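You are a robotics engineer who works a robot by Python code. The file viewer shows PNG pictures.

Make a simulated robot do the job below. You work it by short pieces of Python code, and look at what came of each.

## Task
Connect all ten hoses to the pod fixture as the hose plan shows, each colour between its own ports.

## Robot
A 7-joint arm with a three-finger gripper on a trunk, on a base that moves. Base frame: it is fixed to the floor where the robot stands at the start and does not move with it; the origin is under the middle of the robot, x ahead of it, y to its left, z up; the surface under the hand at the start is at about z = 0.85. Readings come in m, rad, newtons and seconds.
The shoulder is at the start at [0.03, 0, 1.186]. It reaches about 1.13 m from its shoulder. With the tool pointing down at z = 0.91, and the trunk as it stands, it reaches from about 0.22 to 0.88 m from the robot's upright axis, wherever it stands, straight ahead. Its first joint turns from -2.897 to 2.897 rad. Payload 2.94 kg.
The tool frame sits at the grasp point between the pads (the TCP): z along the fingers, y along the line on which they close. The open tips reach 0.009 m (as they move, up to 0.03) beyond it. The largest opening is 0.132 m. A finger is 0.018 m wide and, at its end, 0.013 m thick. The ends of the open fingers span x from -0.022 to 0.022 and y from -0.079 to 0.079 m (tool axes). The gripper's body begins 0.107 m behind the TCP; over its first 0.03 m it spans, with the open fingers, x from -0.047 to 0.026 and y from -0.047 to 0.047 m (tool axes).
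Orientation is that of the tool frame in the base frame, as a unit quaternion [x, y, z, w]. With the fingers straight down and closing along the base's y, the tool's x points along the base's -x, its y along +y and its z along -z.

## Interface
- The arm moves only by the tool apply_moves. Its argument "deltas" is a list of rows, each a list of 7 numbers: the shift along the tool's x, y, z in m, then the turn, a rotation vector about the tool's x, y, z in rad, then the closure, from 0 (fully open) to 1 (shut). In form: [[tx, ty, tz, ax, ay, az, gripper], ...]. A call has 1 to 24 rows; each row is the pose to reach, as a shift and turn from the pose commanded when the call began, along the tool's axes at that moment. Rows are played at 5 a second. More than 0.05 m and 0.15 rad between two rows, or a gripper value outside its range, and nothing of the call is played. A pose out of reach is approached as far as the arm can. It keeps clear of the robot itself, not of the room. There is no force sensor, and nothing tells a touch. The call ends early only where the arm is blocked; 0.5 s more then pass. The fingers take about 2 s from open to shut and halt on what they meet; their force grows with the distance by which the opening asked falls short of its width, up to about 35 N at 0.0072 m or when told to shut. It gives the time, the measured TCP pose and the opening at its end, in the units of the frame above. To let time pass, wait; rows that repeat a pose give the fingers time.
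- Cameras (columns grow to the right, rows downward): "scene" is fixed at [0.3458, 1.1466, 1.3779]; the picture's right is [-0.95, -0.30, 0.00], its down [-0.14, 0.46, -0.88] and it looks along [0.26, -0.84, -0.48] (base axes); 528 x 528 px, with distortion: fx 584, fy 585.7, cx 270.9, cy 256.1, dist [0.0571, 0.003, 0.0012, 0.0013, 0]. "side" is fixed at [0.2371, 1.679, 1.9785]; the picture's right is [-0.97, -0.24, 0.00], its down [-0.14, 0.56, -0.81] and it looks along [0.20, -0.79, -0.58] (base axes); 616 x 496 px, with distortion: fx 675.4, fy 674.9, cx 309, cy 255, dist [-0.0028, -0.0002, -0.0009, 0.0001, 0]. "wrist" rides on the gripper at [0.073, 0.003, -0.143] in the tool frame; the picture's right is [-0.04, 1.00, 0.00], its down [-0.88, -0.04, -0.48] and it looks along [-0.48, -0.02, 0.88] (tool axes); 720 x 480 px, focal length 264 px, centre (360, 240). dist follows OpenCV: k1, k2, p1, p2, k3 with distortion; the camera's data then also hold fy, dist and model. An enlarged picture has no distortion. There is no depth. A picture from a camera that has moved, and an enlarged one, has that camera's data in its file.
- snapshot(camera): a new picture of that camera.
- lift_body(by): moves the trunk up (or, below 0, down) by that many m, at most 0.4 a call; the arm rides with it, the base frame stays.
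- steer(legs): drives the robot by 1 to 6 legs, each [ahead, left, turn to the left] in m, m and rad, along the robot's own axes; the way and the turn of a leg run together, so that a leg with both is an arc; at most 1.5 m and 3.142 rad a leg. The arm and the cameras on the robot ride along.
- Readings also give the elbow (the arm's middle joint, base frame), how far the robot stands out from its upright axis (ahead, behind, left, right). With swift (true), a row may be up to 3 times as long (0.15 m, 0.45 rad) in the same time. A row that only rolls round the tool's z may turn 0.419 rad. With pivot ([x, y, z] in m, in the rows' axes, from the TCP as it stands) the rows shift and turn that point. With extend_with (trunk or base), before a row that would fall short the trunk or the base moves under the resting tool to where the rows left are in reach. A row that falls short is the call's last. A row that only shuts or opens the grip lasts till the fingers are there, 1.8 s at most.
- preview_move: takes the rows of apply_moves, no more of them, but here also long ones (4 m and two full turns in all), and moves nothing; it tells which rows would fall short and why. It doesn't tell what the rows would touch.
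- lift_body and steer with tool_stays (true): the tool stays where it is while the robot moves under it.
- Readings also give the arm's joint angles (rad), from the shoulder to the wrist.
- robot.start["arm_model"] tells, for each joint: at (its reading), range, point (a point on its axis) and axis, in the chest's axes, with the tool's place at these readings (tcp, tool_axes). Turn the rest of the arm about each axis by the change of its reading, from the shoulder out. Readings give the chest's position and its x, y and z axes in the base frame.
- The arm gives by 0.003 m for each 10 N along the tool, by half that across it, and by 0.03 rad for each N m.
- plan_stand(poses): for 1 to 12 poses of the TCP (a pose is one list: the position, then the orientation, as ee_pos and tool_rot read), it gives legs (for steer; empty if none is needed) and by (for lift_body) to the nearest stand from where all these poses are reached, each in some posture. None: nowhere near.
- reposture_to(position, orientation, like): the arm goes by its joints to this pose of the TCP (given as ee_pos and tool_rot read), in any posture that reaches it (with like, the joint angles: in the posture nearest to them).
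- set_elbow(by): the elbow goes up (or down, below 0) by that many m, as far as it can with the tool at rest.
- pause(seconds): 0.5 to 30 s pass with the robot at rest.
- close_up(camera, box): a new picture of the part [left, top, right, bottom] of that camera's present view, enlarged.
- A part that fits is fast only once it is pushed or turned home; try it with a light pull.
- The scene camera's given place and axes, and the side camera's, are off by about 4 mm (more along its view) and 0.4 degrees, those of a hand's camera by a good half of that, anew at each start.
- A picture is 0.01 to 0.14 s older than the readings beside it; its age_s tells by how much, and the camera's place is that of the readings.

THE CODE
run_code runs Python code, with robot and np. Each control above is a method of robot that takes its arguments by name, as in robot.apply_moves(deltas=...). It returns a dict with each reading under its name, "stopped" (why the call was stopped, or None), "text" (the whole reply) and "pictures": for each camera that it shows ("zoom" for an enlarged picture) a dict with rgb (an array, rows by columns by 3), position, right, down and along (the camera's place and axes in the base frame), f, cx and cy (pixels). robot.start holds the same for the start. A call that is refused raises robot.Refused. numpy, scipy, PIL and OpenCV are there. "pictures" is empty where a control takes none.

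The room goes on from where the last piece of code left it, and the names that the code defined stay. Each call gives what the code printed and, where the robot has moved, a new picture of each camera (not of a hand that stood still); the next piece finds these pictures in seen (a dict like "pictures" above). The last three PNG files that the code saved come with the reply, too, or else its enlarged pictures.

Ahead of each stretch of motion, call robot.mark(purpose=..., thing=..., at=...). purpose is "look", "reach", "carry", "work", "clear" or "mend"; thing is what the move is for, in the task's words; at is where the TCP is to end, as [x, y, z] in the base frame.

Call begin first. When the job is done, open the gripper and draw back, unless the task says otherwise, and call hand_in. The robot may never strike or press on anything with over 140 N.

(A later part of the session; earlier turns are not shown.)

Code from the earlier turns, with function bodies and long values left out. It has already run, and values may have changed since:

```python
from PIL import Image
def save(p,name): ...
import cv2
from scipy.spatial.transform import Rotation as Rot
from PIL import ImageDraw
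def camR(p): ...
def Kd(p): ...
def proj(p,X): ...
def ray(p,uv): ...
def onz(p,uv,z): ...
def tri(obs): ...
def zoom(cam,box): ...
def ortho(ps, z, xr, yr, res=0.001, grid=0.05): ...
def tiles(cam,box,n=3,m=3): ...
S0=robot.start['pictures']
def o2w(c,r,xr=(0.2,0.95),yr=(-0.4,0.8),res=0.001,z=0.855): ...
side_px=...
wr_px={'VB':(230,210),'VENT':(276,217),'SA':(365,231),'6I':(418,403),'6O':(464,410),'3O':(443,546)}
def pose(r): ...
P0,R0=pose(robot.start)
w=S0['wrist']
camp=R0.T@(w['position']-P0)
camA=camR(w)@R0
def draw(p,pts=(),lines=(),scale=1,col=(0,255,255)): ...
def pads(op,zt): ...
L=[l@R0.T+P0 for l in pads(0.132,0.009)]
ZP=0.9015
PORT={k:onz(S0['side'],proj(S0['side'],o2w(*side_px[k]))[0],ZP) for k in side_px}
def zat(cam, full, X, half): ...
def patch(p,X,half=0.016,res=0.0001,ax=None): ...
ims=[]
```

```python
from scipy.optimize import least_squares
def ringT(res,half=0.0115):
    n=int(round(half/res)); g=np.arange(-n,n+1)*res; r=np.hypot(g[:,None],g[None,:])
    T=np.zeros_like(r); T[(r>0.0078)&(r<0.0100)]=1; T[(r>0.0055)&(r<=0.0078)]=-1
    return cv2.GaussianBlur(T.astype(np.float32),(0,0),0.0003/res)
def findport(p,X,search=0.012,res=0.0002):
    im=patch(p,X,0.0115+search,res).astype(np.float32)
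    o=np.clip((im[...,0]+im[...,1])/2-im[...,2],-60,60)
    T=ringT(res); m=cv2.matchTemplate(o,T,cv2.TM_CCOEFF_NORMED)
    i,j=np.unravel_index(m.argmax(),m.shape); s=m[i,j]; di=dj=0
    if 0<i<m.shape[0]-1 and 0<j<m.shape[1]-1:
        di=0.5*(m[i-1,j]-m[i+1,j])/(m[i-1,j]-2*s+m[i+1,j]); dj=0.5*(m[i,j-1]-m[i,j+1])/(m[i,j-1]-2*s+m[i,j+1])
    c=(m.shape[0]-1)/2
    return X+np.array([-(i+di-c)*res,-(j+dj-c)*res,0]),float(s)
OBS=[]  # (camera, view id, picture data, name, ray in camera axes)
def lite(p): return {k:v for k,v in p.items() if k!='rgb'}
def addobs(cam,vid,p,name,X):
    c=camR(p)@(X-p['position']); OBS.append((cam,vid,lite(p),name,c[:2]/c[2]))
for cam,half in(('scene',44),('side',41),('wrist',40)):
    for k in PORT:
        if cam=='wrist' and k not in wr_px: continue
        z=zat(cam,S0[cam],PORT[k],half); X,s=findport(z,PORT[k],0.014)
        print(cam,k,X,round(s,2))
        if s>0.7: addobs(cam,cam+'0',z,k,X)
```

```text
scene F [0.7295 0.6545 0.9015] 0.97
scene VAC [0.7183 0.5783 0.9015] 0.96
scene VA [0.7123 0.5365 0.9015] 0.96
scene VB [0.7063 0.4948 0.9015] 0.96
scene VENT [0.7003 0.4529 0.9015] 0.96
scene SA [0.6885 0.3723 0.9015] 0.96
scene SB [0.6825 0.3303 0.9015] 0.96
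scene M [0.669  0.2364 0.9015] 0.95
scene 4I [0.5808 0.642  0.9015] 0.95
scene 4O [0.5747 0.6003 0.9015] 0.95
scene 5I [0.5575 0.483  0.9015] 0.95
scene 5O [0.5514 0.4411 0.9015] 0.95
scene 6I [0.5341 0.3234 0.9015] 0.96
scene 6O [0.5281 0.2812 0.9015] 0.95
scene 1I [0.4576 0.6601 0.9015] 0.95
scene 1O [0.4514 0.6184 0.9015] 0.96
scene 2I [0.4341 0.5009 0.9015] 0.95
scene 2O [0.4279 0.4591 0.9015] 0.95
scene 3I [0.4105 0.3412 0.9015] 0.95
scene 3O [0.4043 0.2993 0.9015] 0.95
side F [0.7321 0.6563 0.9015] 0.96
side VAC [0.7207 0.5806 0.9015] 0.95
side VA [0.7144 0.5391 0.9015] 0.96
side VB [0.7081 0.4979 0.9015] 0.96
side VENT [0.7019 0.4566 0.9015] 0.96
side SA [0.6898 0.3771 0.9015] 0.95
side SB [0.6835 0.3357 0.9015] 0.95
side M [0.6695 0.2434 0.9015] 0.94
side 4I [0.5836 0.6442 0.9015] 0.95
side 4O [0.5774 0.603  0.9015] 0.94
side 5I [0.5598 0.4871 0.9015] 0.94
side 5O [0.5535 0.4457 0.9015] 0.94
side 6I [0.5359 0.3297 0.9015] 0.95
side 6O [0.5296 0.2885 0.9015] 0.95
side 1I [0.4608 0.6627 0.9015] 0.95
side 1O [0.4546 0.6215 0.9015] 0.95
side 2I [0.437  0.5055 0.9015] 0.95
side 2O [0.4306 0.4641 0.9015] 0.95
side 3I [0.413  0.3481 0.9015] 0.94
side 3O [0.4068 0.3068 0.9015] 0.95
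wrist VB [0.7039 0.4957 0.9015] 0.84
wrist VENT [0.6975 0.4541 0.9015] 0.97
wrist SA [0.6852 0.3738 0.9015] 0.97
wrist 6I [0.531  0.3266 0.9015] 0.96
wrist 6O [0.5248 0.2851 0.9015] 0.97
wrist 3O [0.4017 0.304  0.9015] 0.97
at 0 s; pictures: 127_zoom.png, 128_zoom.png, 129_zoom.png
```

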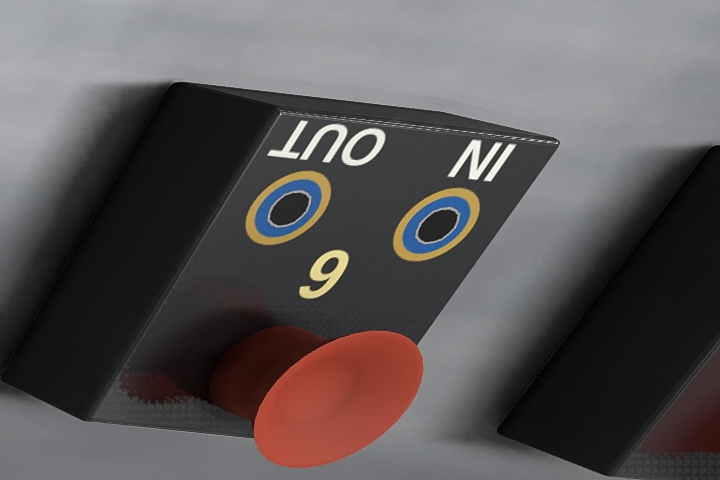

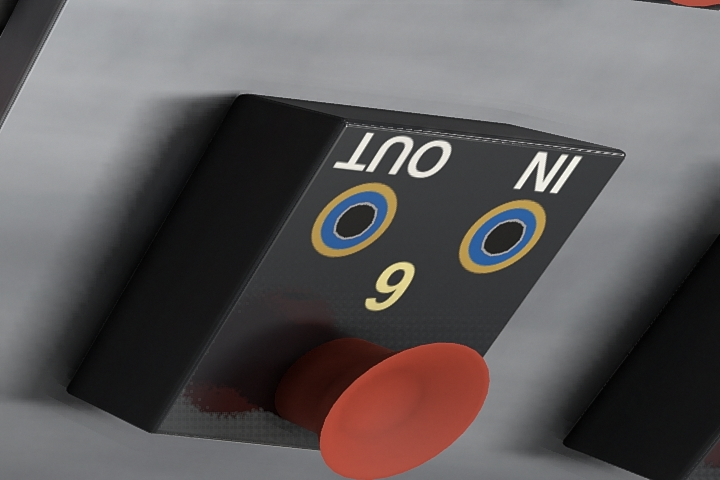

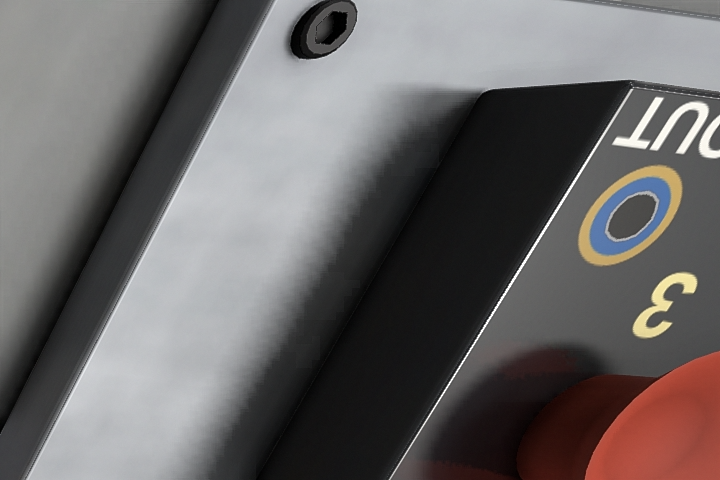

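```python
names=list(PORT)
back=['F','VAC','SA','M']
def layout(q):
    uF,uV,uS,uM,vb=q
    L={'F':(uF,vb),'M':(uM,vb),'SA':(uS,vb),'SB':(uS+.042,vb)}
    for i,k in enumerate(['VAC','VA','VB','VENT']): L[k]=(uV+.042*i,vb)
    for n,(u,v) in {'4':(-.16,0),'5':(0,0),'6':(.16,0),'1':(-.16,-.125),'2':(0,-.125),'3':(.16,-.125)}.items():
        L[n+'I']=(u,v);L[n+'O']=(u+.042,v)
    return L
def fixpts(f,q):
    x,y,z,th=f; V=np.array([np.cos(th),np.sin(th),0]); U=np.array([np.sin(th),-np.cos(th),0])
    return {k:np.array([x,y,z])+U*u+V*v for k,(u,v) in layout(q).items()}
def corr(p,d):
    q=dict(p); R=camR(p); q['position']=np.array(p['position'])+d[:3]@R
    R2=Rot.from_rotvec(d[3:]).as_matrix().T@R
    u,_,vt=np.linalg.svd(R2); R2=u@vt
    q['right'],q['down'],q['along']=R2; return q
# pad corners seen in the start picture (tool frame, picture px in 2x zoom)
zA=zoom('wrist',[450,180,540,280]); zB=zoom('wrist',[200,205,280,280])
padobs=[(zA,(518,86),(.022,.066,.009)),(zA,(475,362),(.004,.066,.009)),(zA,(456,470),(-.004,.066,.009)),(zA,(418,712),(-.022,.066,.009)),(zB,(900,174),(.009,-.066,.009)),(zB,(984,502),(-.009,-.066,.009))]
PADOBS=[]
for z,uv,X in padobs:
    c=camR(z)@ray(z,(uv[0]/2,uv[1]/2)); PADOBS.append((lite(z),np.array(X)@R0.T+P0,c[:2]/c[2]))
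def resid(x):
    D={'scene':x[0:6],'side':x[6:12],'wrist':x[12:18]}; F=fixpts(x[18:22],x[22:27]); out=[]
    for cam,vid,p,k,n in OBS:
        q=corr(p,D[cam]); c=camR(q)@(F[k]-q['position']); out+=list((c[:2]/c[2]-n)/0.0003)
    for p,X,n in PADOBS:
        q=corr(p,D['wrist']); c=camR(q)@(X-q['position']); out+=list((c[:2]/c[2]-n)/0.003)
    for cam,s in(('scene',1),('side',1),('wrist',.55)):
        out+=list(D[cam][:3]/(np.array([.003,.003,.006])*s))+list(D[cam][3:]/(0.005*s))
    return np.array(out)
x0=np.r_[np.zeros(18),0.558,0.485,0.9015,-0.149,-0.195,-0.118,0.09,0.226,0.145]
sol=least_squares(resid,x0,x_scale=1e-3); XB=sol.x
print(XB[:18].reshape(3,6),XB[18:],np.sqrt(np.mean(sol.fun**2)))
CAL={'scene':XB[0:6],'side':XB[6:12],'wrist':XB[12:18]}
PORT=fixpts(XB[18:22],XB[22:27])
for k in PORT: print(k,PORT[k])
C0={c:corr(S0[c],CAL[c]) for c in S0}
def t3(**kw): return tri([(C0[c],proj(S0[c],o2w(*v))[0]) for c,v in kw.items()])
print('cup6',t3(scene=(632,342),side=(587,353),wrist=(419,346)))
print('screw',t3(scene=(589,587),side=(573,583),wrist=(540,591)))
for nm,a,b,c in (('yel',(688,527),(675,525),(665,531)),('blue0',(798,610),(779,606),(771,613)),('green',(1073,630),(1046,626),(1040,634)),('blue.1',(908,483),(887,482),(879,488))):
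    print(nm,t3(scene=a,side=b,wrist=c))
```

```text
[[-0.0014  0.001   0.0012 -0.0039  0.0001  0.0051]
 [ 0.0012  0.0014 -0.0045  0.0001  0.0003  0.0009]
 [-0.001   0.0012  0.0029 -0.0012 -0.0027 -0.0003]] [ 0.559   0.4841  0.897  -0.1513 -0.1941 -0.1172  0.0899  0.2258  0.1459] 0.26591322429187375
F [0.7325 0.654  0.897 ]
M [0.6692 0.2389 0.897 ]
SA [0.6897 0.3732 0.897 ]
SB [0.6834 0.3317 0.897 ]
VAC [0.7209 0.578  0.897 ]
VA [0.7146 0.5364 0.897 ]
VB [0.7082 0.4949 0.897 ]
VENT [0.7019 0.4534 0.897 ]
4I [0.5831 0.6423 0.897 ]
4O [0.5768 0.6007 0.897 ]
5I [0.559  0.4841 0.897 ]
5O [0.5527 0.4426 0.897 ]
6I [0.5349 0.3259 0.897 ]
6O [0.5286 0.2844 0.897 ]
1I [0.4595 0.6611 0.897 ]
1O [0.4532 0.6196 0.897 ]
2I [0.4354 0.5029 0.897 ]
2O [0.4291 0.4614 0.897 ]
3I [0.4113 0.3448 0.897 ]
3O [0.405  0.3032 0.897 ]
cup6 (array([0.5745, 0.2982, 0.9189]), [0.0002956741126193698, 0.000232754555281404, 0.0004911893692809204])
screw (array([0.3631, 0.2441, 0.8664]), [0.00019861414405107083, 0.00016342435290106998, 6.468021860605291e-05])
yel (array([0.4221, 0.1297, 0.8567]), [0.00037871163856470063, 0.0002528807507310254, 0.0002718520643497321])
blue0 (array([0.3406, 0.0249, 0.8569]), [0.00042731212931267076, 0.0005417829259689161, 0.00016785969547134828])
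green (array([ 0.3201, -0.2415,  0.857 ]), [0.00011711246514042861, 0.0007388988823305599, 0.0007612704646953292])
blue.1 (array([ 0.4646, -0.0822,  0.8573]), [0.0002870808918202298, 0.0003095229155273838, 0.000404826454232035])
at 0 s; pictures: 130_zoom.png, 131_zoom.png
```

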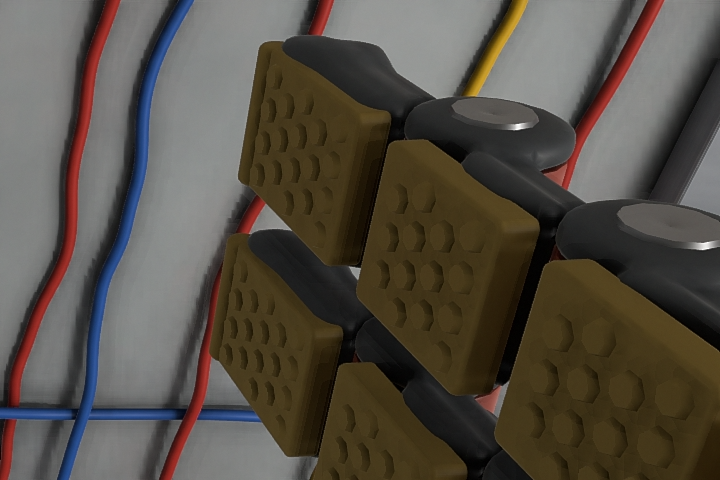

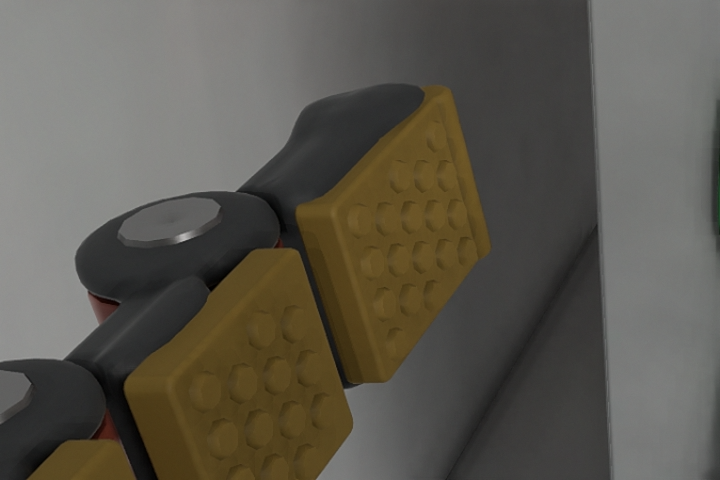

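```python
ims=[]
for X in ([0.320,-0.2415,0.857],[0.4221,0.1297,0.857],[0.3406,0.0249,0.857]):
    z=corr(zat('wrist',S0['wrist'],X,40),CAL['wrist']); ims.append(patch(z,np.array(X),0.035,0.00015))
I=Image.fromarray(np.hstack(ims)); I.save('a.png'); print(I.size)
AM=robot.start['arm_model']; AT=np.array(AM['at']); RNG=np.array(AM['range']); APT=np.array(AM['point']); AAX=np.array(AM['axis']); AAX/=np.linalg.norm(AAX,axis=1)[:,None]
def fk(q,chest):
    R=np.eye(3); t=np.zeros(3); pts=[];axs=[]
    for i in range(7):
        pts.append(R@APT[i]+t); axs.append(R@AAX[i])
        Ri=Rot.from_rotvec(AAX[i]*(q[i]-AT[i])).as_matrix(); t=t+R@(APT[i]-Ri@APT[i]); R=R@Ri
    p=R@np.array(AM['tcp'])+t; Rt=R@np.array(AM['tool_axes']).T
    cp,cR=chest
    return cp+cR@p,cR@Rt,np.array(pts)@cR.T+cp,np.array(axs)@cR.T
def chest_of(r): return np.array(r['chest position']),np.array(r['chest axes']).T
def ik(P,R,q0,chest,it=60):
    q=np.array(q0,float)
    for _ in range(it):
        p,Rt,pts,axs=fk(q,chest); e=np.r_[P-p,0.3*Rot.from_matrix(R@Rt.T).as_rotvec()]
        if np.linalg.norm(e)<2e-4: break
        J=np.vstack([np.cross(axs,p-pts).T,0.3*axs.T]); free=np.ones(7)
        for _ in range(3):
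            Jf=J*free; dq=Jf.T@np.linalg.solve(Jf@Jf.T+1e-4*np.eye(6),e)
            bad=((q+dq<RNG[:,0])|(q+dq>RNG[:,1]))&(free>0)
            if not bad.any(): break
            free[bad]=0
        q=np.clip(q+dq*min(1,0.3/max(np.abs(dq).max(),1e-9)),RNG[:,0],RNG[:,1])
    return q,float(np.linalg.norm(e))
print(fk(robot.start['joint angles'],chest_of(robot.start))[:2])
Z=np.array([0,0,1.])
def hv(deg): return np.array([np.cos(np.radians(deg)),np.sin(np.radians(deg)),0])
def Rgrasp(ddeg,a,beta):
    d=hv(ddeg); a=np.radians(a); z=d*np.sin(a)-Z*np.cos(a); x=-(Z*np.sin(a)+d*np.cos(a)); y=np.cross(z,x)
    R=np.array([x,y,z]).T
    Rb=Rot.from_rotvec(d*np.radians(beta)).as_matrix()
    if (Rb@y)[2]<0: Rb=Rb.T   # paired (+y) side higher
    return Rb@R
def Rins(hdeg,a):
    h=hv(hdeg); a=np.radians(a); z=h*np.cos(a)-Z*np.sin(a); x=Z*np.cos(a)+h*np.sin(a); return np.array([x,np.cross(z,x),z]).T
print(Rgrasp(171,25,10),Rins(0,25))
```

```text
(1401, 467)
(array([ 0.4546, -0.1715,  1.172 ]), array([[-1.    , -0.0021,  0.0015],
       [-0.0021,  1.    , -0.0007],
       [-0.0015, -0.0007, -1.    ]]))
[[ 0.8837 -0.1541 -0.442 ]
 [-0.2143 -0.9727 -0.0893]
 [-0.4162  0.1736 -0.8925]] [[ 0.4226  0.      0.9063]
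 [ 0.     -1.      0.    ]
 [ 0.9063  0.     -0.4226]]
at 0 s; pictures: a.png
```

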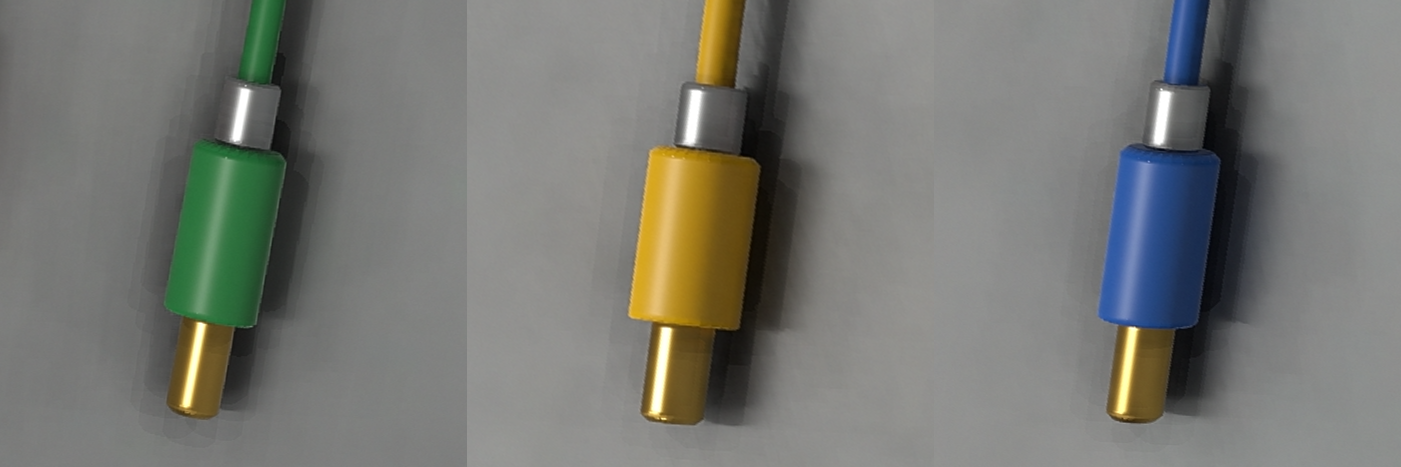

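```python
import time
from scipy.spatial.transform import Slerp
ZT=0.850; RP=0.007
ST={'P':P0.copy(),'R':R0.copy(),'g':0.0,'r':robot.start}
def G(width): return float(np.clip(1-width/0.132,0,1))
def rows_for(poses,P=None,R=None):
    P=ST['P'] if P is None else P; R=ST['R'] if R is None else R
    return [[float(v) for v in np.r_[R.T@(p-P),Rot.from_matrix(R.T@r).as_rotvec(),g]] for p,r,g in poses]
def sync(r):
    ST['r']=r; ST['P'],ST['R']=pose(r)
def report(r):
    p,R=pose(r); e=Rot.from_matrix(R@ST['R'].T).as_rotvec()
    print('t',r['clock'],'pos',p,'err mm',np.round((p-ST['P'])*1e3,1),'rot mrad',np.round(e*1e3,1),'w',r['grip_width'],'q',r['joint angles'],'stopped',r['stopped'])
def play(poses,quiet=False,**kw):
    n=len(poses); k=int(np.ceil(n/24)); sizes=[n//k+(i<n%k) for i in range(k)]; i=0
    for s in sizes:
        ch=poses[i:i+s]; i+=s
        r=robot.apply_moves(deltas=rows_for(ch),**kw); ST['r']=r
        ST['P'],ST['R'],ST['g']=ch[-1][0].copy(),ch[-1][1].copy(),ch[-1][2]
        if not quiet or r['stopped']: report(r)
        if r['stopped'] or np.linalg.norm(pose(r)[0]-ST['P'])>0.015:
            print(r['text']); sync(r); raise RuntimeError('stopped')
    return r
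def path(way,v=0.045,w=0.135,start=None,blend=0.06,ease=2.5):
    # way: list of (P,R,g); rounded corners, eased ends; returns row poses
    pts=[start or (ST['P'],ST['R'],ST['g'])]+[(np.array(p,float),r,g) for p,r,g in way]
    cost=[max(np.linalg.norm(b[0]-a[0])/v,Rot.from_matrix(a[1].T@b[1]).magnitude()/w,abs(b[2]-a[2])/0.1,1e-3) for a,b in zip(pts,pts[1:])]
    s=np.r_[0,np.cumsum(cost)]; N=600; u=np.linspace(0,s[-1],N)
    P=np.stack([np.interp(u,s,[p[0][i] for p in pts]) for i in range(3)],1); g=np.interp(u,s,[p[2] for p in pts])
    Q=Slerp(s,Rot.from_matrix([p[1] for p in pts]))(u).as_quat()
    for i in range(1,N):
        if Q[i]@Q[i-1]<0: Q[i]*=-1
    A=np.c_[P,Q]; m=min(int(blend/v/(u[1]-u[0])),N//4)
    if m>1 and len(way)>1:
        E=np.r_[2*A[0]-A[m:0:-1],A,2*A[-1]-A[-2:-m-2:-1]]; k=np.hanning(2*m+1); k/=k.sum()
        A=np.stack([np.convolve(E[:,i],k,'valid') for i in range(7)],1)
    n=int(np.ceil(s[-1]+ease)); t=np.arange(n)+0.5; sp=np.minimum(1,np.minimum(t,n-t)/max(ease,1e-6)); c=np.cumsum(sp)/sp.sum()*s[-1]
    out=[]
    for ci in c:
        a=np.array([np.interp(ci,u,A[:,i]) for i in range(7)]); out.append((a[:3],Rot.from_quat(a[3:]).as_matrix(),float(np.interp(ci,u,g))))
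    out[-1]=pts[-1]; return out
def simq(poses,q=None,chest=None,show=4):
    q=np.array(ST['r']['joint angles']) if q is None else q; chest=chest or chest_of(ST['r'])
    for i,(p,r,g) in enumerate(poses):
        q,e=ik(p,r,q,chest)
        if i%show==0 or i==len(poses)-1 or e>0.002: print(i,p,np.round(q,2),'ERR %.3f'%e if e>0.002 else '')
    return q
def prev(poses,step=1):
    ps=poses[step-1::step]
    if ps[-1] is not poses[-1]: ps=ps+[poses[-1]]
    r=robot.preview_move(deltas=rows_for(ps[:24])); print(r['text'])
A_=30;B_=13.5;ZTIP=0.026
chA=(np.array([0.034,0.28,1.1854]),np.eye(3))
def tcp_for(X,R,pin=np.array([0.0066,0,0.0246])): return np.array(X)-R@pin
Rg=Rgrasp(-9,A_,B_); Pg=tcp_for([0.848,0.07,0.857],Rg)
st=(P0+[0.03,0.28,0],R0,0)
ps=path([(Pg-0.08*Rg[:,2],Rg,.8),(Pg,Rg,.8)],start=st); q=simq(ps,chest=chA)
Rh=Rgrasp(-100,A_,0)
for sgn,ways in (('cw',[(Pg+[-.05,0,.12],Rg,1),([0.60,0.12,1.38],Rgrasp(80,A_,0),1),([0.48,0.78,1.40],Rgrasp(171,-20,0),1)]),('ccw',[(Pg+[-.05,0,.12],Rg,1),([0.60,0.12,1.38],Rgrasp(-100,A_,0),1),([0.48,0.78,1.40],Rgrasp(171,-20,0),1)])):
    print(sgn); Ri=Rins(-9,A_)
    ps=path(ways+[(tcp_for(PORT['F']+[0,0,.07],Ri),Ri,1)],start=(Pg,Rg,1)); simq(ps,q,chA)
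```

```text
0 [0.4948 0.1082 1.1657] [ 0.38 -0.06  0.35  1.83  0.01  1.02 -0.38] 
4 [0.6222 0.0861 1.0745] [ 0.4   0.18  0.43  1.67  0.24  0.7  -0.48] 
8 [0.7638 0.0617 0.9731] [ 0.41  0.47  0.53  1.37  0.72  0.46 -0.81] 
12 [0.8406 0.0654 0.8809] [ 0.37  0.73  0.55  1.12  0.89  0.4  -0.92] 
cw
0 [0.8371 0.0654 0.8892] [ 0.37  0.71  0.55  1.14  0.88  0.4  -0.91] 
4 [0.7758 0.0696 1.0303] [ 0.42  0.41  0.52  1.36  0.78  0.55 -0.94] 
8 [0.7103 0.0884 1.1606] [ 0.49  0.24  0.47  1.37  0.68  0.96 -1.33] 
12 [0.6448 0.1072 1.2909] [ 0.52  0.19  0.35  1.28  0.57  1.4  -1.66] 
16 [0.5899 0.1758 1.3817] [ 0.41  0.1   0.28  1.25  0.45  1.64 -1.94] 
20 [0.5578 0.3524 1.387 ] [ 0.   -0.1   0.31  1.4   0.28  1.47 -1.99] 
24 [0.5256 0.5289 1.3924] [-0.47 -0.09  0.3   1.37  0.03  1.39 -1.91] 
28 [0.4935 0.7055 1.3977] [-0.87  0.13  0.25  1.16 -0.22  1.44 -1.92] 
32 [0.5275 0.7546 1.3113] [-0.96  0.17  0.36  1.22 -0.47  1.2  -1.89] 
36 [0.6096 0.7106 1.1578] [-0.89  0.16  0.6   1.38 -0.93  0.82 -1.5 ] 
40 [0.6918 0.6667 1.0043] [-0.8   0.3   0.92  1.23 -1.6   0.76 -0.87] 
42 [0.7082 0.6579 0.9736] [-0.78  0.36  0.97  1.16 -1.72  0.78 -0.77] 
ccw
0 [0.8372 0.0654 0.8891] [ 0.37  0.71  0.55  1.14  0.88  0.4  -0.91] 
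4 [0.7772 0.0692 1.0275] [ 0.37  0.41  0.46  1.44  0.65  0.4  -0.59] 
8 [0.7143 0.0872 1.1527] [ 0.23  0.23  0.26  1.67 -0.28  0.52  0.81] 
12 [0.6513 0.1053 1.2779] [ 0.1   0.16  0.16  1.58 -0.5   1.07  1.44] 
16 [0.5943 0.1524 1.3807] [ 0.01  0.21  0.05  1.4  -0.48  1.58  1.84] 
20 [0.5626 0.3254 1.3862] [-0.24  0.14  0.05  1.43 -0.29  1.64  2.48] 
24 [0.5311 0.4989 1.3915] [-0.47 -0.16  0.65  1.02 -0.13  1.63  2.99] ERR 0.040
25 [0.5232 0.5422 1.3928] [-0.47 -0.17  0.65  1.02 -0.06  1.58  2.99] ERR 0.083
26 [0.5154 0.5856 1.3941] [-0.47  0.14 -0.03  1.5   0.04  1.42  2.99] ERR 0.124
27 [0.5075 0.6289 1.3954] [-0.48  0.12 -0.03  1.55  0.14  1.31  2.99] ERR 0.162
28 [0.4996 0.6723 1.3967] [-0.49  0.12 -0.03  1.58  0.24  1.21  2.99] ERR 0.198
29 [0.4917 0.7156 1.398 ] [-0.51  0.15 -0.03  1.58  0.33  1.12  2.99] ERR 0.233
30 [0.4849 0.7569 1.3979] [-0.54  0.15 -0.03  1.58  0.41  1.04  2.99] ERR 0.264
31 [0.4913 0.7726 1.3793] [-0.54  0.15 -0.03  1.58  0.43  0.99  2.99] ERR 0.276
32 [0.5106 0.7636 1.3429] [-0.53  0.15 -0.03  1.58  0.39  0.98  2.99] ERR 0.275
33 [0.5307 0.7529 1.3052] [-0.53  0.29 -0.03  1.58  0.44  0.83  2.99] ERR 0.257
34 [0.5509 0.7421 1.2675] [-0.51  0.29 -0.03  1.58  0.4   0.82  2.99] ERR 0.256
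35 [0.5711 0.7313 1.2299] [-0.52  0.43 -0.03  1.58  0.45  0.65  2.99] ERR 0.245
36 [0.5912 0.7205 1.1922] [-0.51  0.51 -0.03  1.58  0.47  0.54  2.99] ERR 0.241
37 [0.6114 0.7097 1.1545] [-0.51  0.58 -0.03  1.58  0.49  0.42  2.99] ERR 0.236
38 [0.6316 0.6989 1.1168] [-0.51  0.66 -0.03  1.58  0.53  0.27  2.99] ERR 0.230
40 [0.6719 0.6773 1.0414] [-0.82  0.74 -0.12  1.91  1.54 -0.73  2.33] 
43 [0.7082 0.6579 0.9736] [-0.78  0.88 -0.07  1.86  1.26 -0.82  2.61]
at 0 s; pictures: none, as the robot has not moved
```

```python
from scipy.ndimage import map_coordinates, gaussian_filter
# plug: origin at the shoulder centre, d toward the tip
CYL=[(-0.026,0.0,0.007),(0.0,0.014,0.004),(-0.035,-0.026,0.004)]
def hit_cyl(o,V,S,d,a,b,r):
    # first hit distance of rays (o,V) with a finite cylinder, inf if none
    w=o-S; wd=w@d; Vd=V@d; wp=w-wd*d; Vp=V-Vd[:,None]*d
    A=(Vp*Vp).sum(1)+1e-12; Bq=Vp@wp; Cq=wp@wp-r*r; disc=Bq*Bq-A*Cq; ok=disc>0; sq=np.sqrt(np.maximum(disc,0))
    t0=(-Bq-sq)/A; t1=(-Bq+sq)/A; Vd2=np.where(np.abs(Vd)<1e-9,1e-9,Vd); ta=(a-wd)/Vd2; tb=(b-wd)/Vd2
    lo=np.maximum(t0,np.minimum(ta,tb)); hi=np.minimum(t1,np.maximum(ta,tb))
    return np.where(ok&(lo<hi),lo,np.inf)
def hit_box(o,V,P,R,lo,hi):
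    oo=R.T@(o-P); VV=V@R; VV=np.where(np.abs(VV)<1e-9,1e-9,VV); a=(np.array(lo)-oo)/VV; b=(np.array(hi)-oo)/VV
    t0=np.minimum(a,b).max(1); t1=np.maximum(a,b).min(1); return np.where((t0<t1)&(t1>0),t0,np.inf)
def fing_boxes(w,zt,m=0.0008):
    return [((-.022-m,w/2-m,-.04),(-.004+m,w/2+.014,zt+m)),((.004-m,w/2-m,-.04),(.022+m,w/2+.014,zt+m)),((-.009-m,-w/2-.014,-.04),(.009+m,-w/2+m,zt+m))]
def contour(o,S,d,parts=(0,1,2)):
    v=o-S; e1=v-(v@d)*d; D=np.linalg.norm(e1); e1/=D; e2=np.cross(d,e1); X=[];Tn=[]; ax=v@d
    for i in parts:
        a,b,r=CYL[i]; th=np.arccos(r/D)
        for sg in(1,-1):
            n=np.cos(th)*e1+sg*np.sin(th)*e2
            for s in np.linspace(a+.0015,b-.0015,int((b-a)/.001)): X.append(S+s*d+r*n); Tn.append(d)
        for s,out in((a,-1),(b,1)):
            if (i==1 and out<0) or (i==2 and out>0): continue
            facing=(ax-s)*out>0; rr=r-0.0003; ss=s-out*0.0003
            for ph in np.linspace(-1.1,1.1,int(r*2.2/.0008)):
                ph=ph+np.pi if facing else ph
                X.append(S+ss*d+rr*(np.cos(ph)*e1+np.sin(ph)*e2)); Tn.append(-np.sin(ph)*e1+np.cos(ph)*e2)
    return np.array(X),np.array(Tn)
def visible(o,X,S,d,hand=None,zmin=None):
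    V=X-o; L=np.linalg.norm(V,axis=1); V=V/L[:,None]; vis=np.ones(len(X),bool)
    for a,b,r in CYL: vis&=hit_cyl(o,V,S,d,a+.0007,b-.0007,r-.0005)>L
    if hand is not None:
        for lo,hi in fing_boxes(*hand[2:]): vis&=hit_box(o,V,hand[0],hand[1],lo,hi)>L
    if zmin is not None: vis&=X[:,2]>zmin
    return vis
def prep(p,sig=1.0):
    lab=cv2.cvtColor(p['rgb'],cv2.COLOR_RGB2LAB).astype(np.float32); lab[...,0]*=0.5
    return cv2.GaussianBlur(lab,(0,0),sig)
def samp(im,uv): 
    return cv2.remap(im,(uv[...,0]-0.5).astype(np.float32),(uv[...,1]-0.5).astype(np.float32),cv2.INTER_LINEAR,borderMode=cv2.BORDER_REPLICATE)
def fitplug(views,f,x0,sig,hand=None,rng=(0.003,0.0015,0.0008,0.0005,0.0005),zmin=None,parts=(0,1,2)):
    # views: corrected pictures; f(x)->(S,d); sig: prior
    ims=[prep(p) for p in views]; x=np.array(x0,float); x0=x.copy()
    for rg in rng:
        S,d=f(x); M=[]
        for p,im in zip(views,ims):
            o=p['position']; X,T=contour(o,S,d,parts); vis=visible(o,X,S,d,hand,zmin); uv=proj(p,X); t=proj(p,X+1e-4*T)-uv; t/=np.linalg.norm(t,axis=1)[:,None]+1e-9; n=np.c_[-t[:,1],t[:,0]]
            pxm=p['f']/((S-o)@p['along']); k=max(3,int(rg*pxm*2)); g=np.arange(-k-2,k+3)*0.5
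            pr=samp(im,uv[:,None,:]+g[None,:,None]*n[:,None,:]); gr=np.linalg.norm(pr[:,4:]-pr[:,:-4],axis=2); gg=g[2:-2]
            sc=np.minimum(gr,25+0.3*gr)*np.exp(-0.5*(gg/(gg.max()*0.9))**2); j=sc.argmax(1); best=gr[np.arange(len(j)),j]
            h,w=im.shape[:2]; vis&=(best>3)&(uv[:,0]>3)&(uv[:,0]<w-3)&(uv[:,1]>3)&(uv[:,1]<h-3)
            M.append((p,vis,uv+gg[j][:,None]*n,n,pxm,np.minimum(best/10,1)))
        def res(y):
            S,d=f(y); out=[]
            for p,vis,tg,n,pxm,wt in M:
                X,_=contour(p['position'],S,d,parts); out.append((((proj(p,X)-tg)*n).sum(1)/pxm/0.00025*wt)[vis])
            return np.r_[np.concatenate(out),(y-x0)/np.array(sig)]
        s=least_squares(res,x,loss='soft_l1' if rg>0.001 else 'cauchy',x_scale=np.array(sig),max_nfev=15); x=s.x
    return x,float(np.median(np.abs(s.fun))*0.25),len(s.fun)
def showplug(p,S,d,hand=None,scale=1,crop=None,extra=(),lines=()):
    I=draw(p,pts=extra,lines=lines,scale=scale); D=ImageDraw.Draw(I); X,_=contour(p['position'],S,d); vis=visible(p['position'],X,S,d,hand)
    for (u,v) in proj(p,X[vis])*scale: D.ellipse([u-.8,v-.8,u+.8,v+.8],fill=(255,0,255))
    return I
def lying(x): 
    d=np.array([np.cos(x[2]),np.sin(x[2]),0]); return np.array([x[0],x[1],ZT+RP])+0.013*d,d
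def cz(cam,full,X,half): return corr(zat(cam,full,X,half),CAL[cam])
X=onz(C0['wrist'],proj(S0['wrist'],o2w(731,95))[0],0.857); print(X)
vw=cz('wrist',S0['wrist'],X,40); vs=cz('side',S0['side'],X,41)
x,e,n=fitplug([vw,vs],lying,[X[0],X[1],np.radians(-12)],[.005,.005,.2]); print(x,np.degrees(x[2]),e,n)
showplug(vw,*lying(x),scale=2).save('a.png'); showplug(vs,*lying(x),scale=2).save('b.png')
```

```text
[0.8539 0.0641 0.857 ]
[ 0.8499  0.0652 -0.1925] -11.030773865988058 0.0481634859605445 269
at 0 s; pictures: a.png, b.png
```

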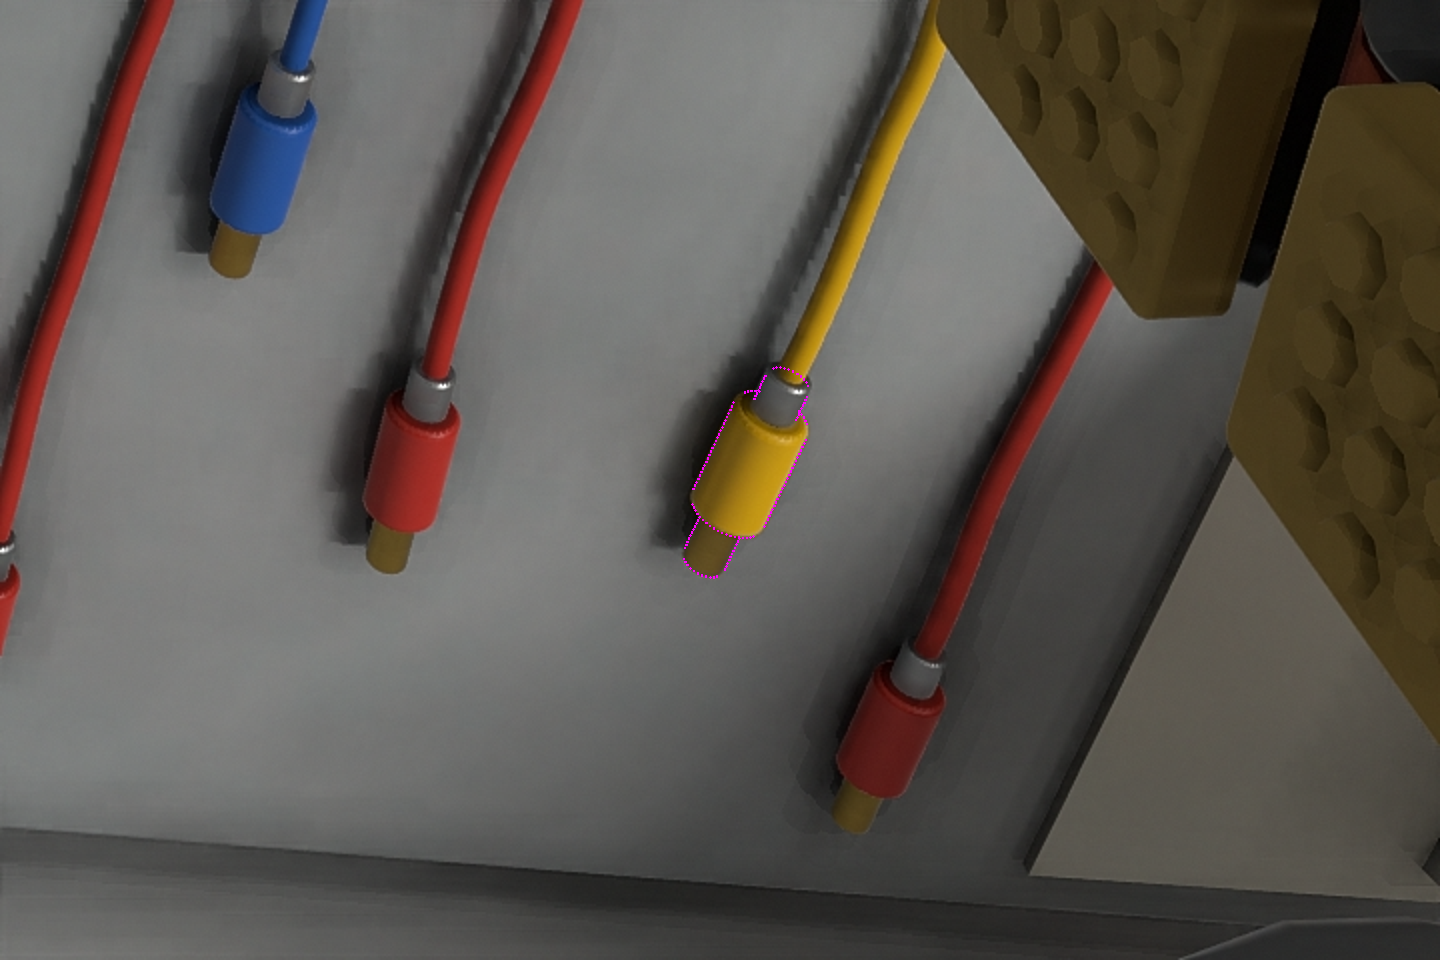

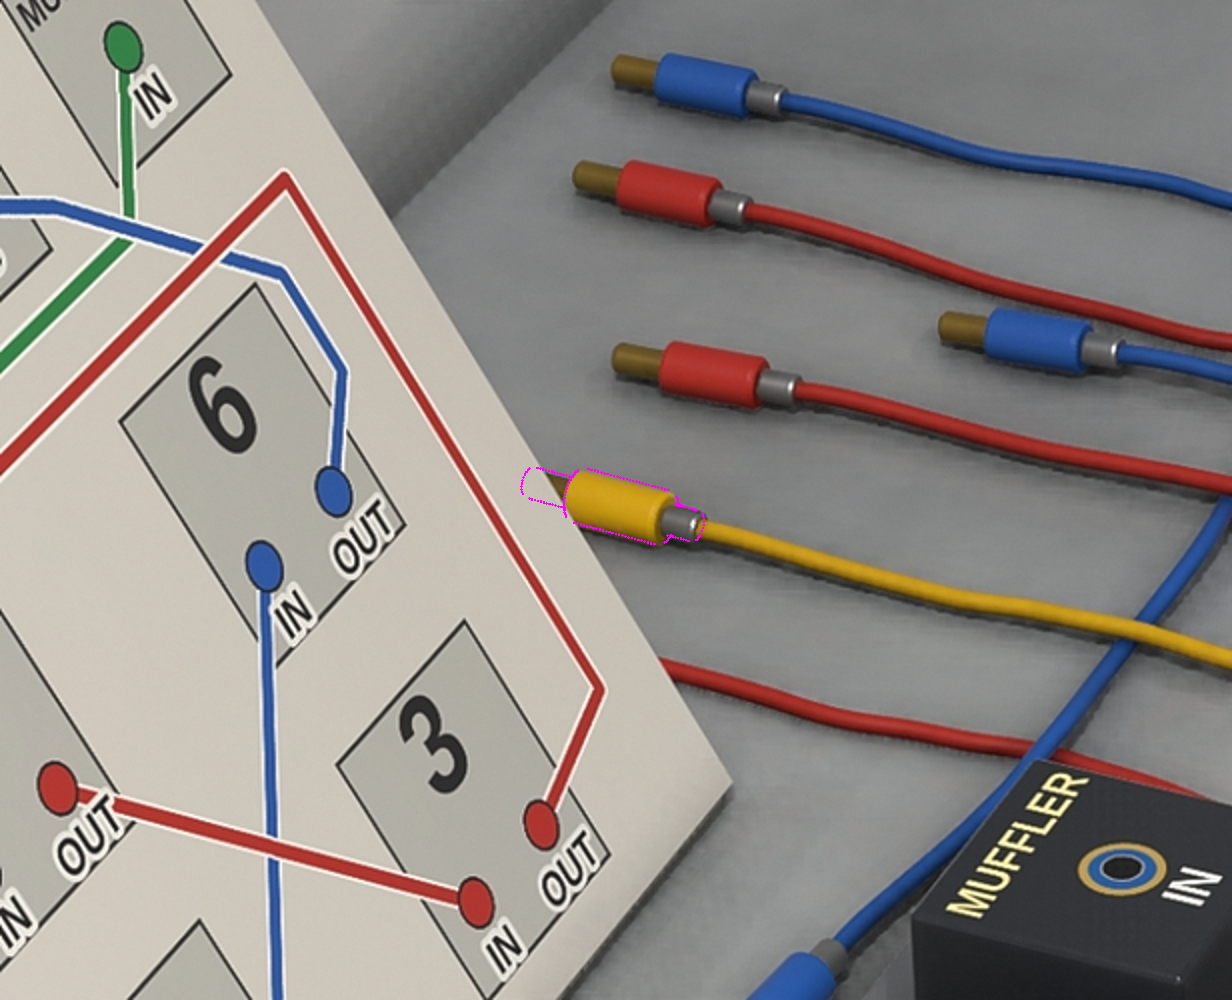

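```python
CYL[2]=(-0.036,-0.026,0.0042)
xY=x.copy()
PIN=np.array([0.0066,0,0.0246])
def grasp_pose(x,back=0.021,a=None,b=None):
    S,d=lying(x); R=Rgrasp(np.degrees(x[2]),a or A_,B_ if b is None else b); return S-back*d-R@PIN,R
Pg,Rg=grasp_pose(xY)
robot.mark(purpose='reach',thing='yellow hose, first plug',at=[float(v) for v in Pg])
r=robot.steer(legs=[[0.03,0.28,0.0]]); print(r['text']); sync(r)
Pp=Pg-0.045*Rg[:,2]
ps=path([(Pg-0.13*Rg[:,2],Rg,G(0.04)),(Pp,Rg,G(0.026))]); prev(ps)
r=play(ps); print(r['text'])
```

```text
clock: 2.1
ee_pos: [0.4876, 0.1063, 1.1692]
tool_rot: [0.0, 1.0, 0.0, 0.0]
grip_width: 0.132
joint angles: [0.387, -0.08, 0.346, 1.84, 0.0, 1.035, -0.386]
elbow: [0.1364, 0.2486, 1.613]
trunk travel left (down, up): [-0.25, 0.29]
robot x, y, heading: [0.0304, 0.2783, -0.0]
stands out: [0.518, 0.271, 0.27, 0.27]
chest position: [0.035, 0.2778, 1.1859]
chest axes: [[1.0, 0.0017, -0.003], [-0.0017, 1.0, 0.0018], [0.003, -0.0018, 1.0]]
every row is in reach
t 5.6 pos [0.8107 0.057  0.9183] err mm [-0.  -0.7 -0.5] rot mrad [4.8 2.5 4.6] w 0.0286 q [0.393, 0.565, 0.604, 1.225, 0.897, 0.396, -0.918] stopped None
clock: 5.6
ee_pos: [0.8107, 0.057, 0.9183]
tool_rot: [0.121, 0.952, 0.091, 0.265]
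grip_width: 0.0286
joint angles: [0.393, 0.565, 0.604, 1.225, 0.897, 0.396, -0.918]
elbow: [0.3785, 0.1479, 1.4226]
joints allow a turn about the tool's z of: [4.014, -2.443]
trunk travel left (down, up): [-0.25, 0.29]
robot x, y, heading: [0.0304, 0.2779, -0.0]
stands out: [0.82, 0.271, 0.271, 0.311]
chest position: [0.0357, 0.2782, 1.1854]
chest axes: [[1.0, 0.0017, -0.0057], [-0.0017, 1.0, 0.0011], [0.0057, -0.0011, 1.0]]
at 6 s; pictures: scene, wrist, side
```

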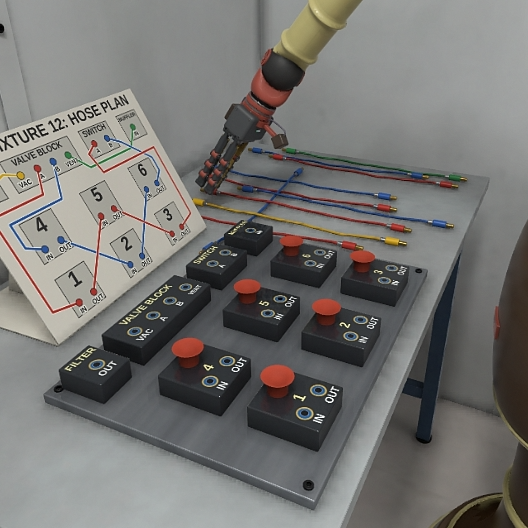

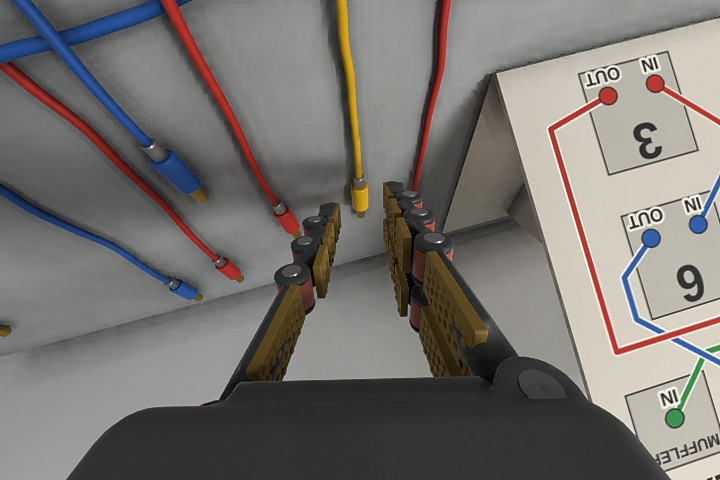

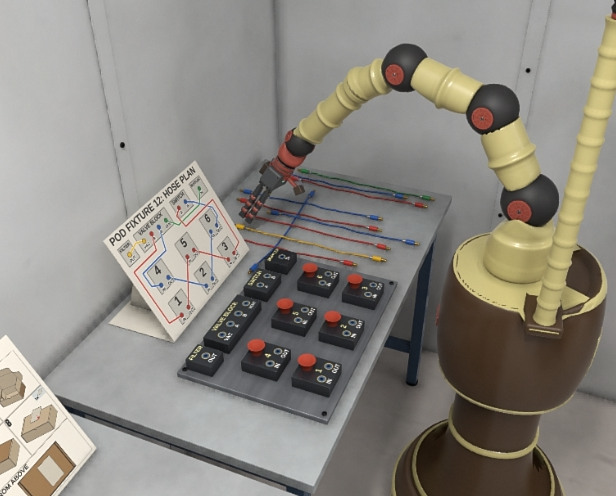

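```python
r=ST['r']; P,R=pose(r); w=seen['wrist']
print(R.T@(w['position']-P)); print(camR(w)@R); print(ST['R'].T@(w['position']-ST['P'])); print(camR(w)@ST['R'])
s2=robot.snapshot(camera='wrist'); print({k:v for k,v in s2.items() if k not in('pictures','text')}, lite(s2['pictures']['wrist']), lite(w))
vw=corr(zoom('wrist',[300,165,420,245]),CAL['wrist'])
x,e,n=fitplug([vw],lying,xY,[.005,.005,.2]); print(x,np.degrees(x[2]),e,n, x-xY)
L=[l@R.T+P for l in pads(r['grip_width'],0.028)]
showplug(vw,*lying(x),scale=2,lines=L).save('a.png')
vs=cz('scene',seen['scene'],P+R[:,2]*0.02,44); showplug(vs,*lying(x),scale=2,lines=L).save('b.png')
```

```text
[ 0.0735  0.0041 -0.1438]
[[-0.0438  0.999   0.0023]
 [-0.8798 -0.0374 -0.474 ]
 [-0.4734 -0.0227  0.8805]]
[ 0.0729  0.0024 -0.1438]
[[-0.0427  0.999  -0.003 ]
 [-0.8818 -0.039  -0.47  ]
 [-0.4696 -0.0174  0.8826]]
{'stopped': None, 'taken': ''} {'position': array([0.6747, 0.0657, 1.005 ]), 'right': array([0.2196, 0.9412, 0.2565]), 'down': array([ 0.4738, -0.3327,  0.8154]), 'along': array([ 0.8528, -0.0575, -0.519 ]), 'f': 263.7, 'cx': 360.0, 'cy': 240.0, 'age_s': 0.022} {'position': array([0.6747, 0.0657, 1.005 ]), 'right': array([0.2196, 0.9412, 0.2565]), 'down': array([ 0.4738, -0.3327,  0.8154]), 'along': array([ 0.8528, -0.0575, -0.519 ]), 'f': 263.7, 'cx': 360.0, 'cy': 240.0, 'age_s': 0.022}
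[ 0.8516  0.0629 -0.1882] -10.785890685174548 0.0031489188244943167 131 [ 0.0017 -0.0023  0.0043]
at 6 s; pictures: a.png, b.png
```

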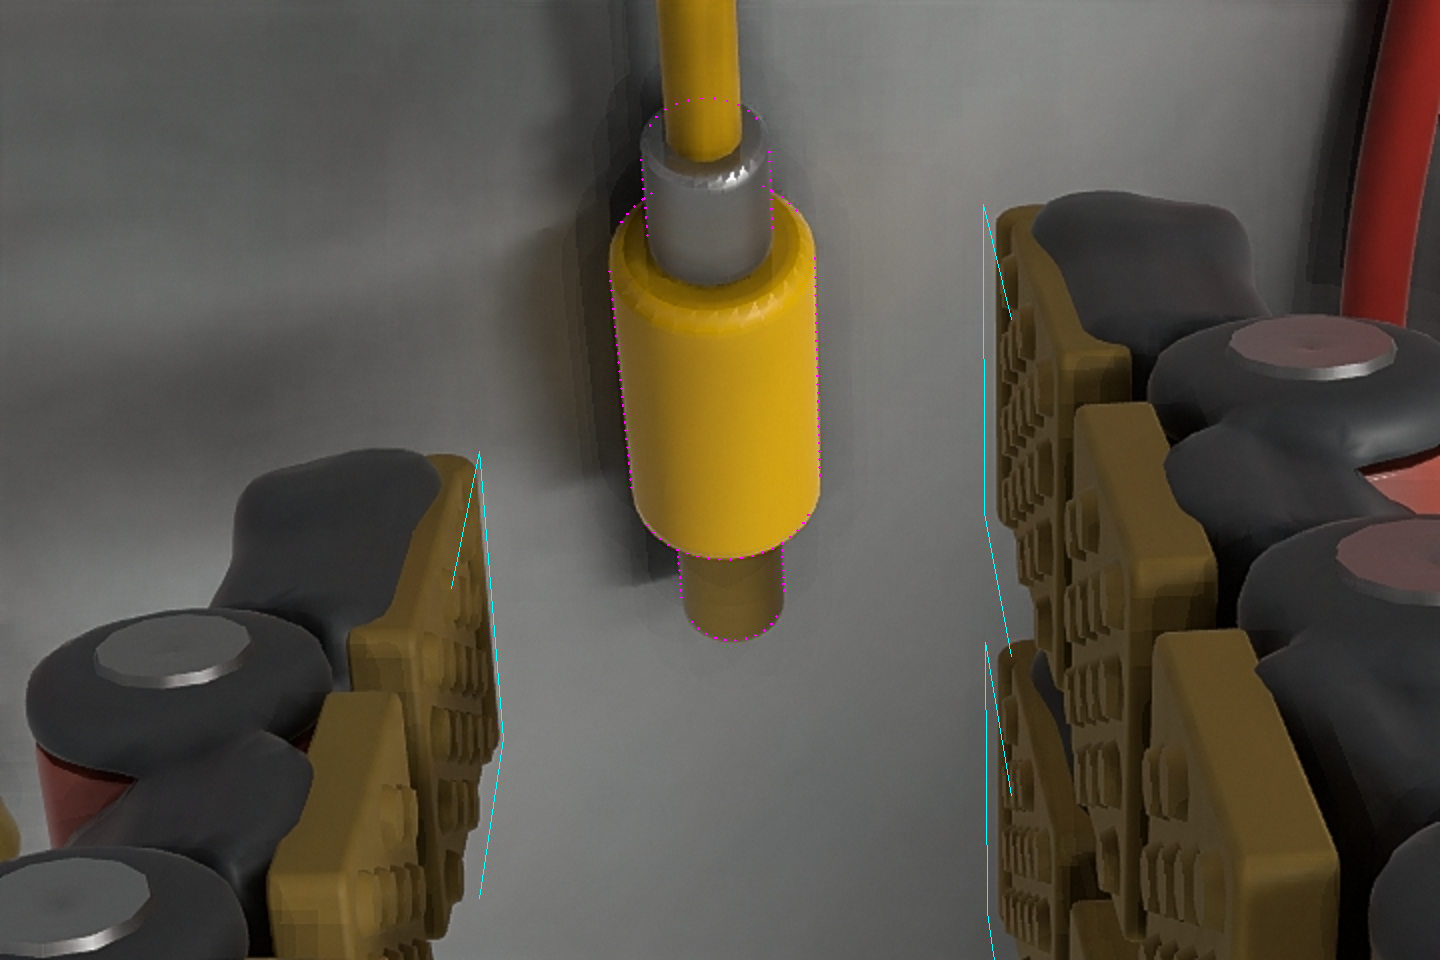

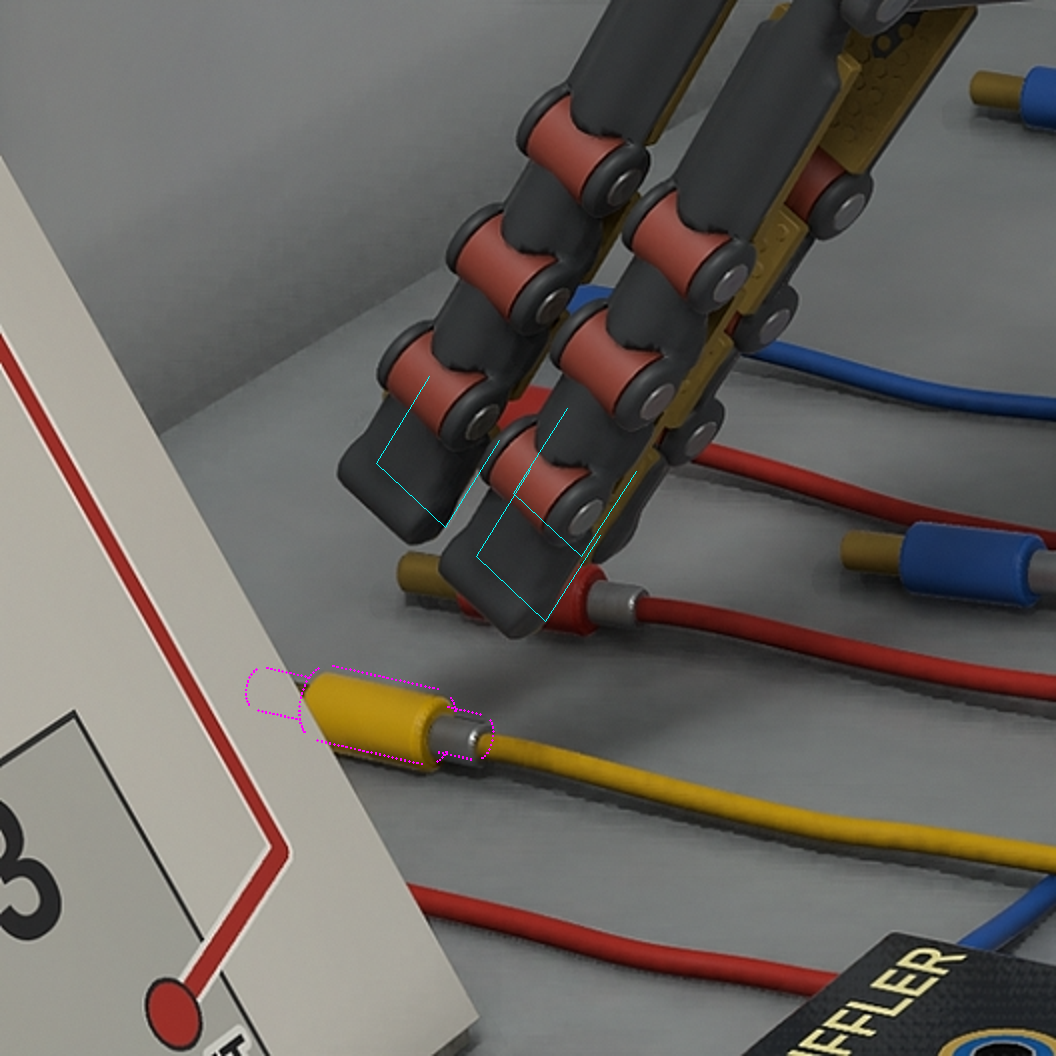

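```python
CAMP=np.array([0.0735,0.0034,-0.1429]); u_,_,v_=np.linalg.svd((camA+camR(w)@R)/2); CAMA=u_@v_
def hand(full=None):
    full=full or robot.snapshot(camera='wrist')['pictures']['wrist']
    Pe,Re=pose(ST['r']); u_,_,v_=np.linalg.svd(camR(full).T@CAMA); Rc=u_@v_
    Rm=Rot.from_matrix([Rc,Re]).mean().as_matrix(); Pc=full['position']-Rm@CAMP
    return (Pe+Pc)/2,Rm
def wcam(p,H):
    q=dict(p); q['position']=H[0]+H[1]@CAMP; q['right'],q['down'],q['along']=CAMA@H[1].T; return corr(q,CAL['wrist'])
def wfull():
    f=robot.snapshot(camera='wrist')['pictures']['wrist']; H=hand(f); return wcam(f,H),H
def wz(full,H,X,half=40): return wcam(zat('wrist',full,X,half),H)
def ztip(w): return 0.030-(0.045-np.sqrt(0.045**2-(0.028-w/2)**2))
def lowest(R,w):
    zt=ztip(w); c=np.array([[.022,w/2,zt],[.009,-w/2-.012,zt],[.009,-w/2,zt]]); return (c@R.T)[:,2].min()
PIN=np.array([0.0066,0,ztip(0.014)-0.0014])
def lying4(x):
    S,d=lying(x); return S+np.array([0,0,x[3]]),d
f,H=wfull(); vw=wz(f,H,lying(xY)[0])
x4,e,n=fitplug([vw],lying4,np.r_[xY,0],[.005,.005,.2,.002]); print(x4,e,n)
x,e,n=fitplug([vw],lying,xY,[.005,.005,.2]); print(x,e,n)
print('hand-cmd',H[0]-ST['P'],Rot.from_matrix(H[1]@ST['R'].T).as_rotvec())
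Pg,Rg=grasp_pose(x)
for w_ in(0.028,0.022,0.019,0.014): print(w_,Pg[2]+lowest(Rg,w_)-ZT)
def grasp_rows(x,H,back=0.021,pre=0.001,wopen=0.020,a=None,b=None):
    Pg,Rg=grasp_pose(x,back,a,b); off=ST['P']-H[0]
    up=ZT+0.0003-(Pg[2]+lowest(Rg,wopen+0.002))
    P1=Pg+off+Z*up; P2=Pg+off-Z*pre
    ps=path([(P1-0.015*Rg[:,2],Rg,G(wopen)),(P1,Rg,G(wopen))],v=0.016,blend=0.01,ease=1.5)
    return ps+[(P2,Rg,G(0.012)),(P2,Rg,1.0)]
ps=grasp_rows(x,H); print(len(ps))
r=play(ps)
f,H=wfull(); vw=wz(f,H,lying(x)[0]-0.013*lying(x)[1])
L=[l@H[1].T+H[0] for l in pads(r['grip_width'],ztip(r['grip_width']))]
showplug(vw,*lying(x),scale=2,lines=L).save('a.png')
vs=cz('scene',robot.snapshot(camera='scene')['pictures']['scene'],lying(x)[0],44); showplug(vs,*lying(x),scale=2,lines=L).save('b.png')
```

```text
[ 0.8513  0.0628 -0.1877  0.0001] 0.007379291784219019 130
[ 0.8514  0.0628 -0.1879] 0.005834077895028808 129
hand-cmd [-0.0002 -0.0005 -0.0001] [0.0047 0.0029 0.0041]
0.028 -0.003914123993555507
0.022 -0.0022862379990848947
0.019 -0.0013937616406076714
0.014 -3.206671418709561e-05
7
t 7.9 pos [0.8387 0.0628 0.8822] err mm [1.9 2.3 3.2] rot mrad [ 2.4 -1.1 -1. ] w 0.0142 q [0.374, 0.679, 0.588, 1.127, 0.902, 0.384, -0.908] stopped None
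at 9 s; pictures: scene, wrist, side, a.png, b.png
```

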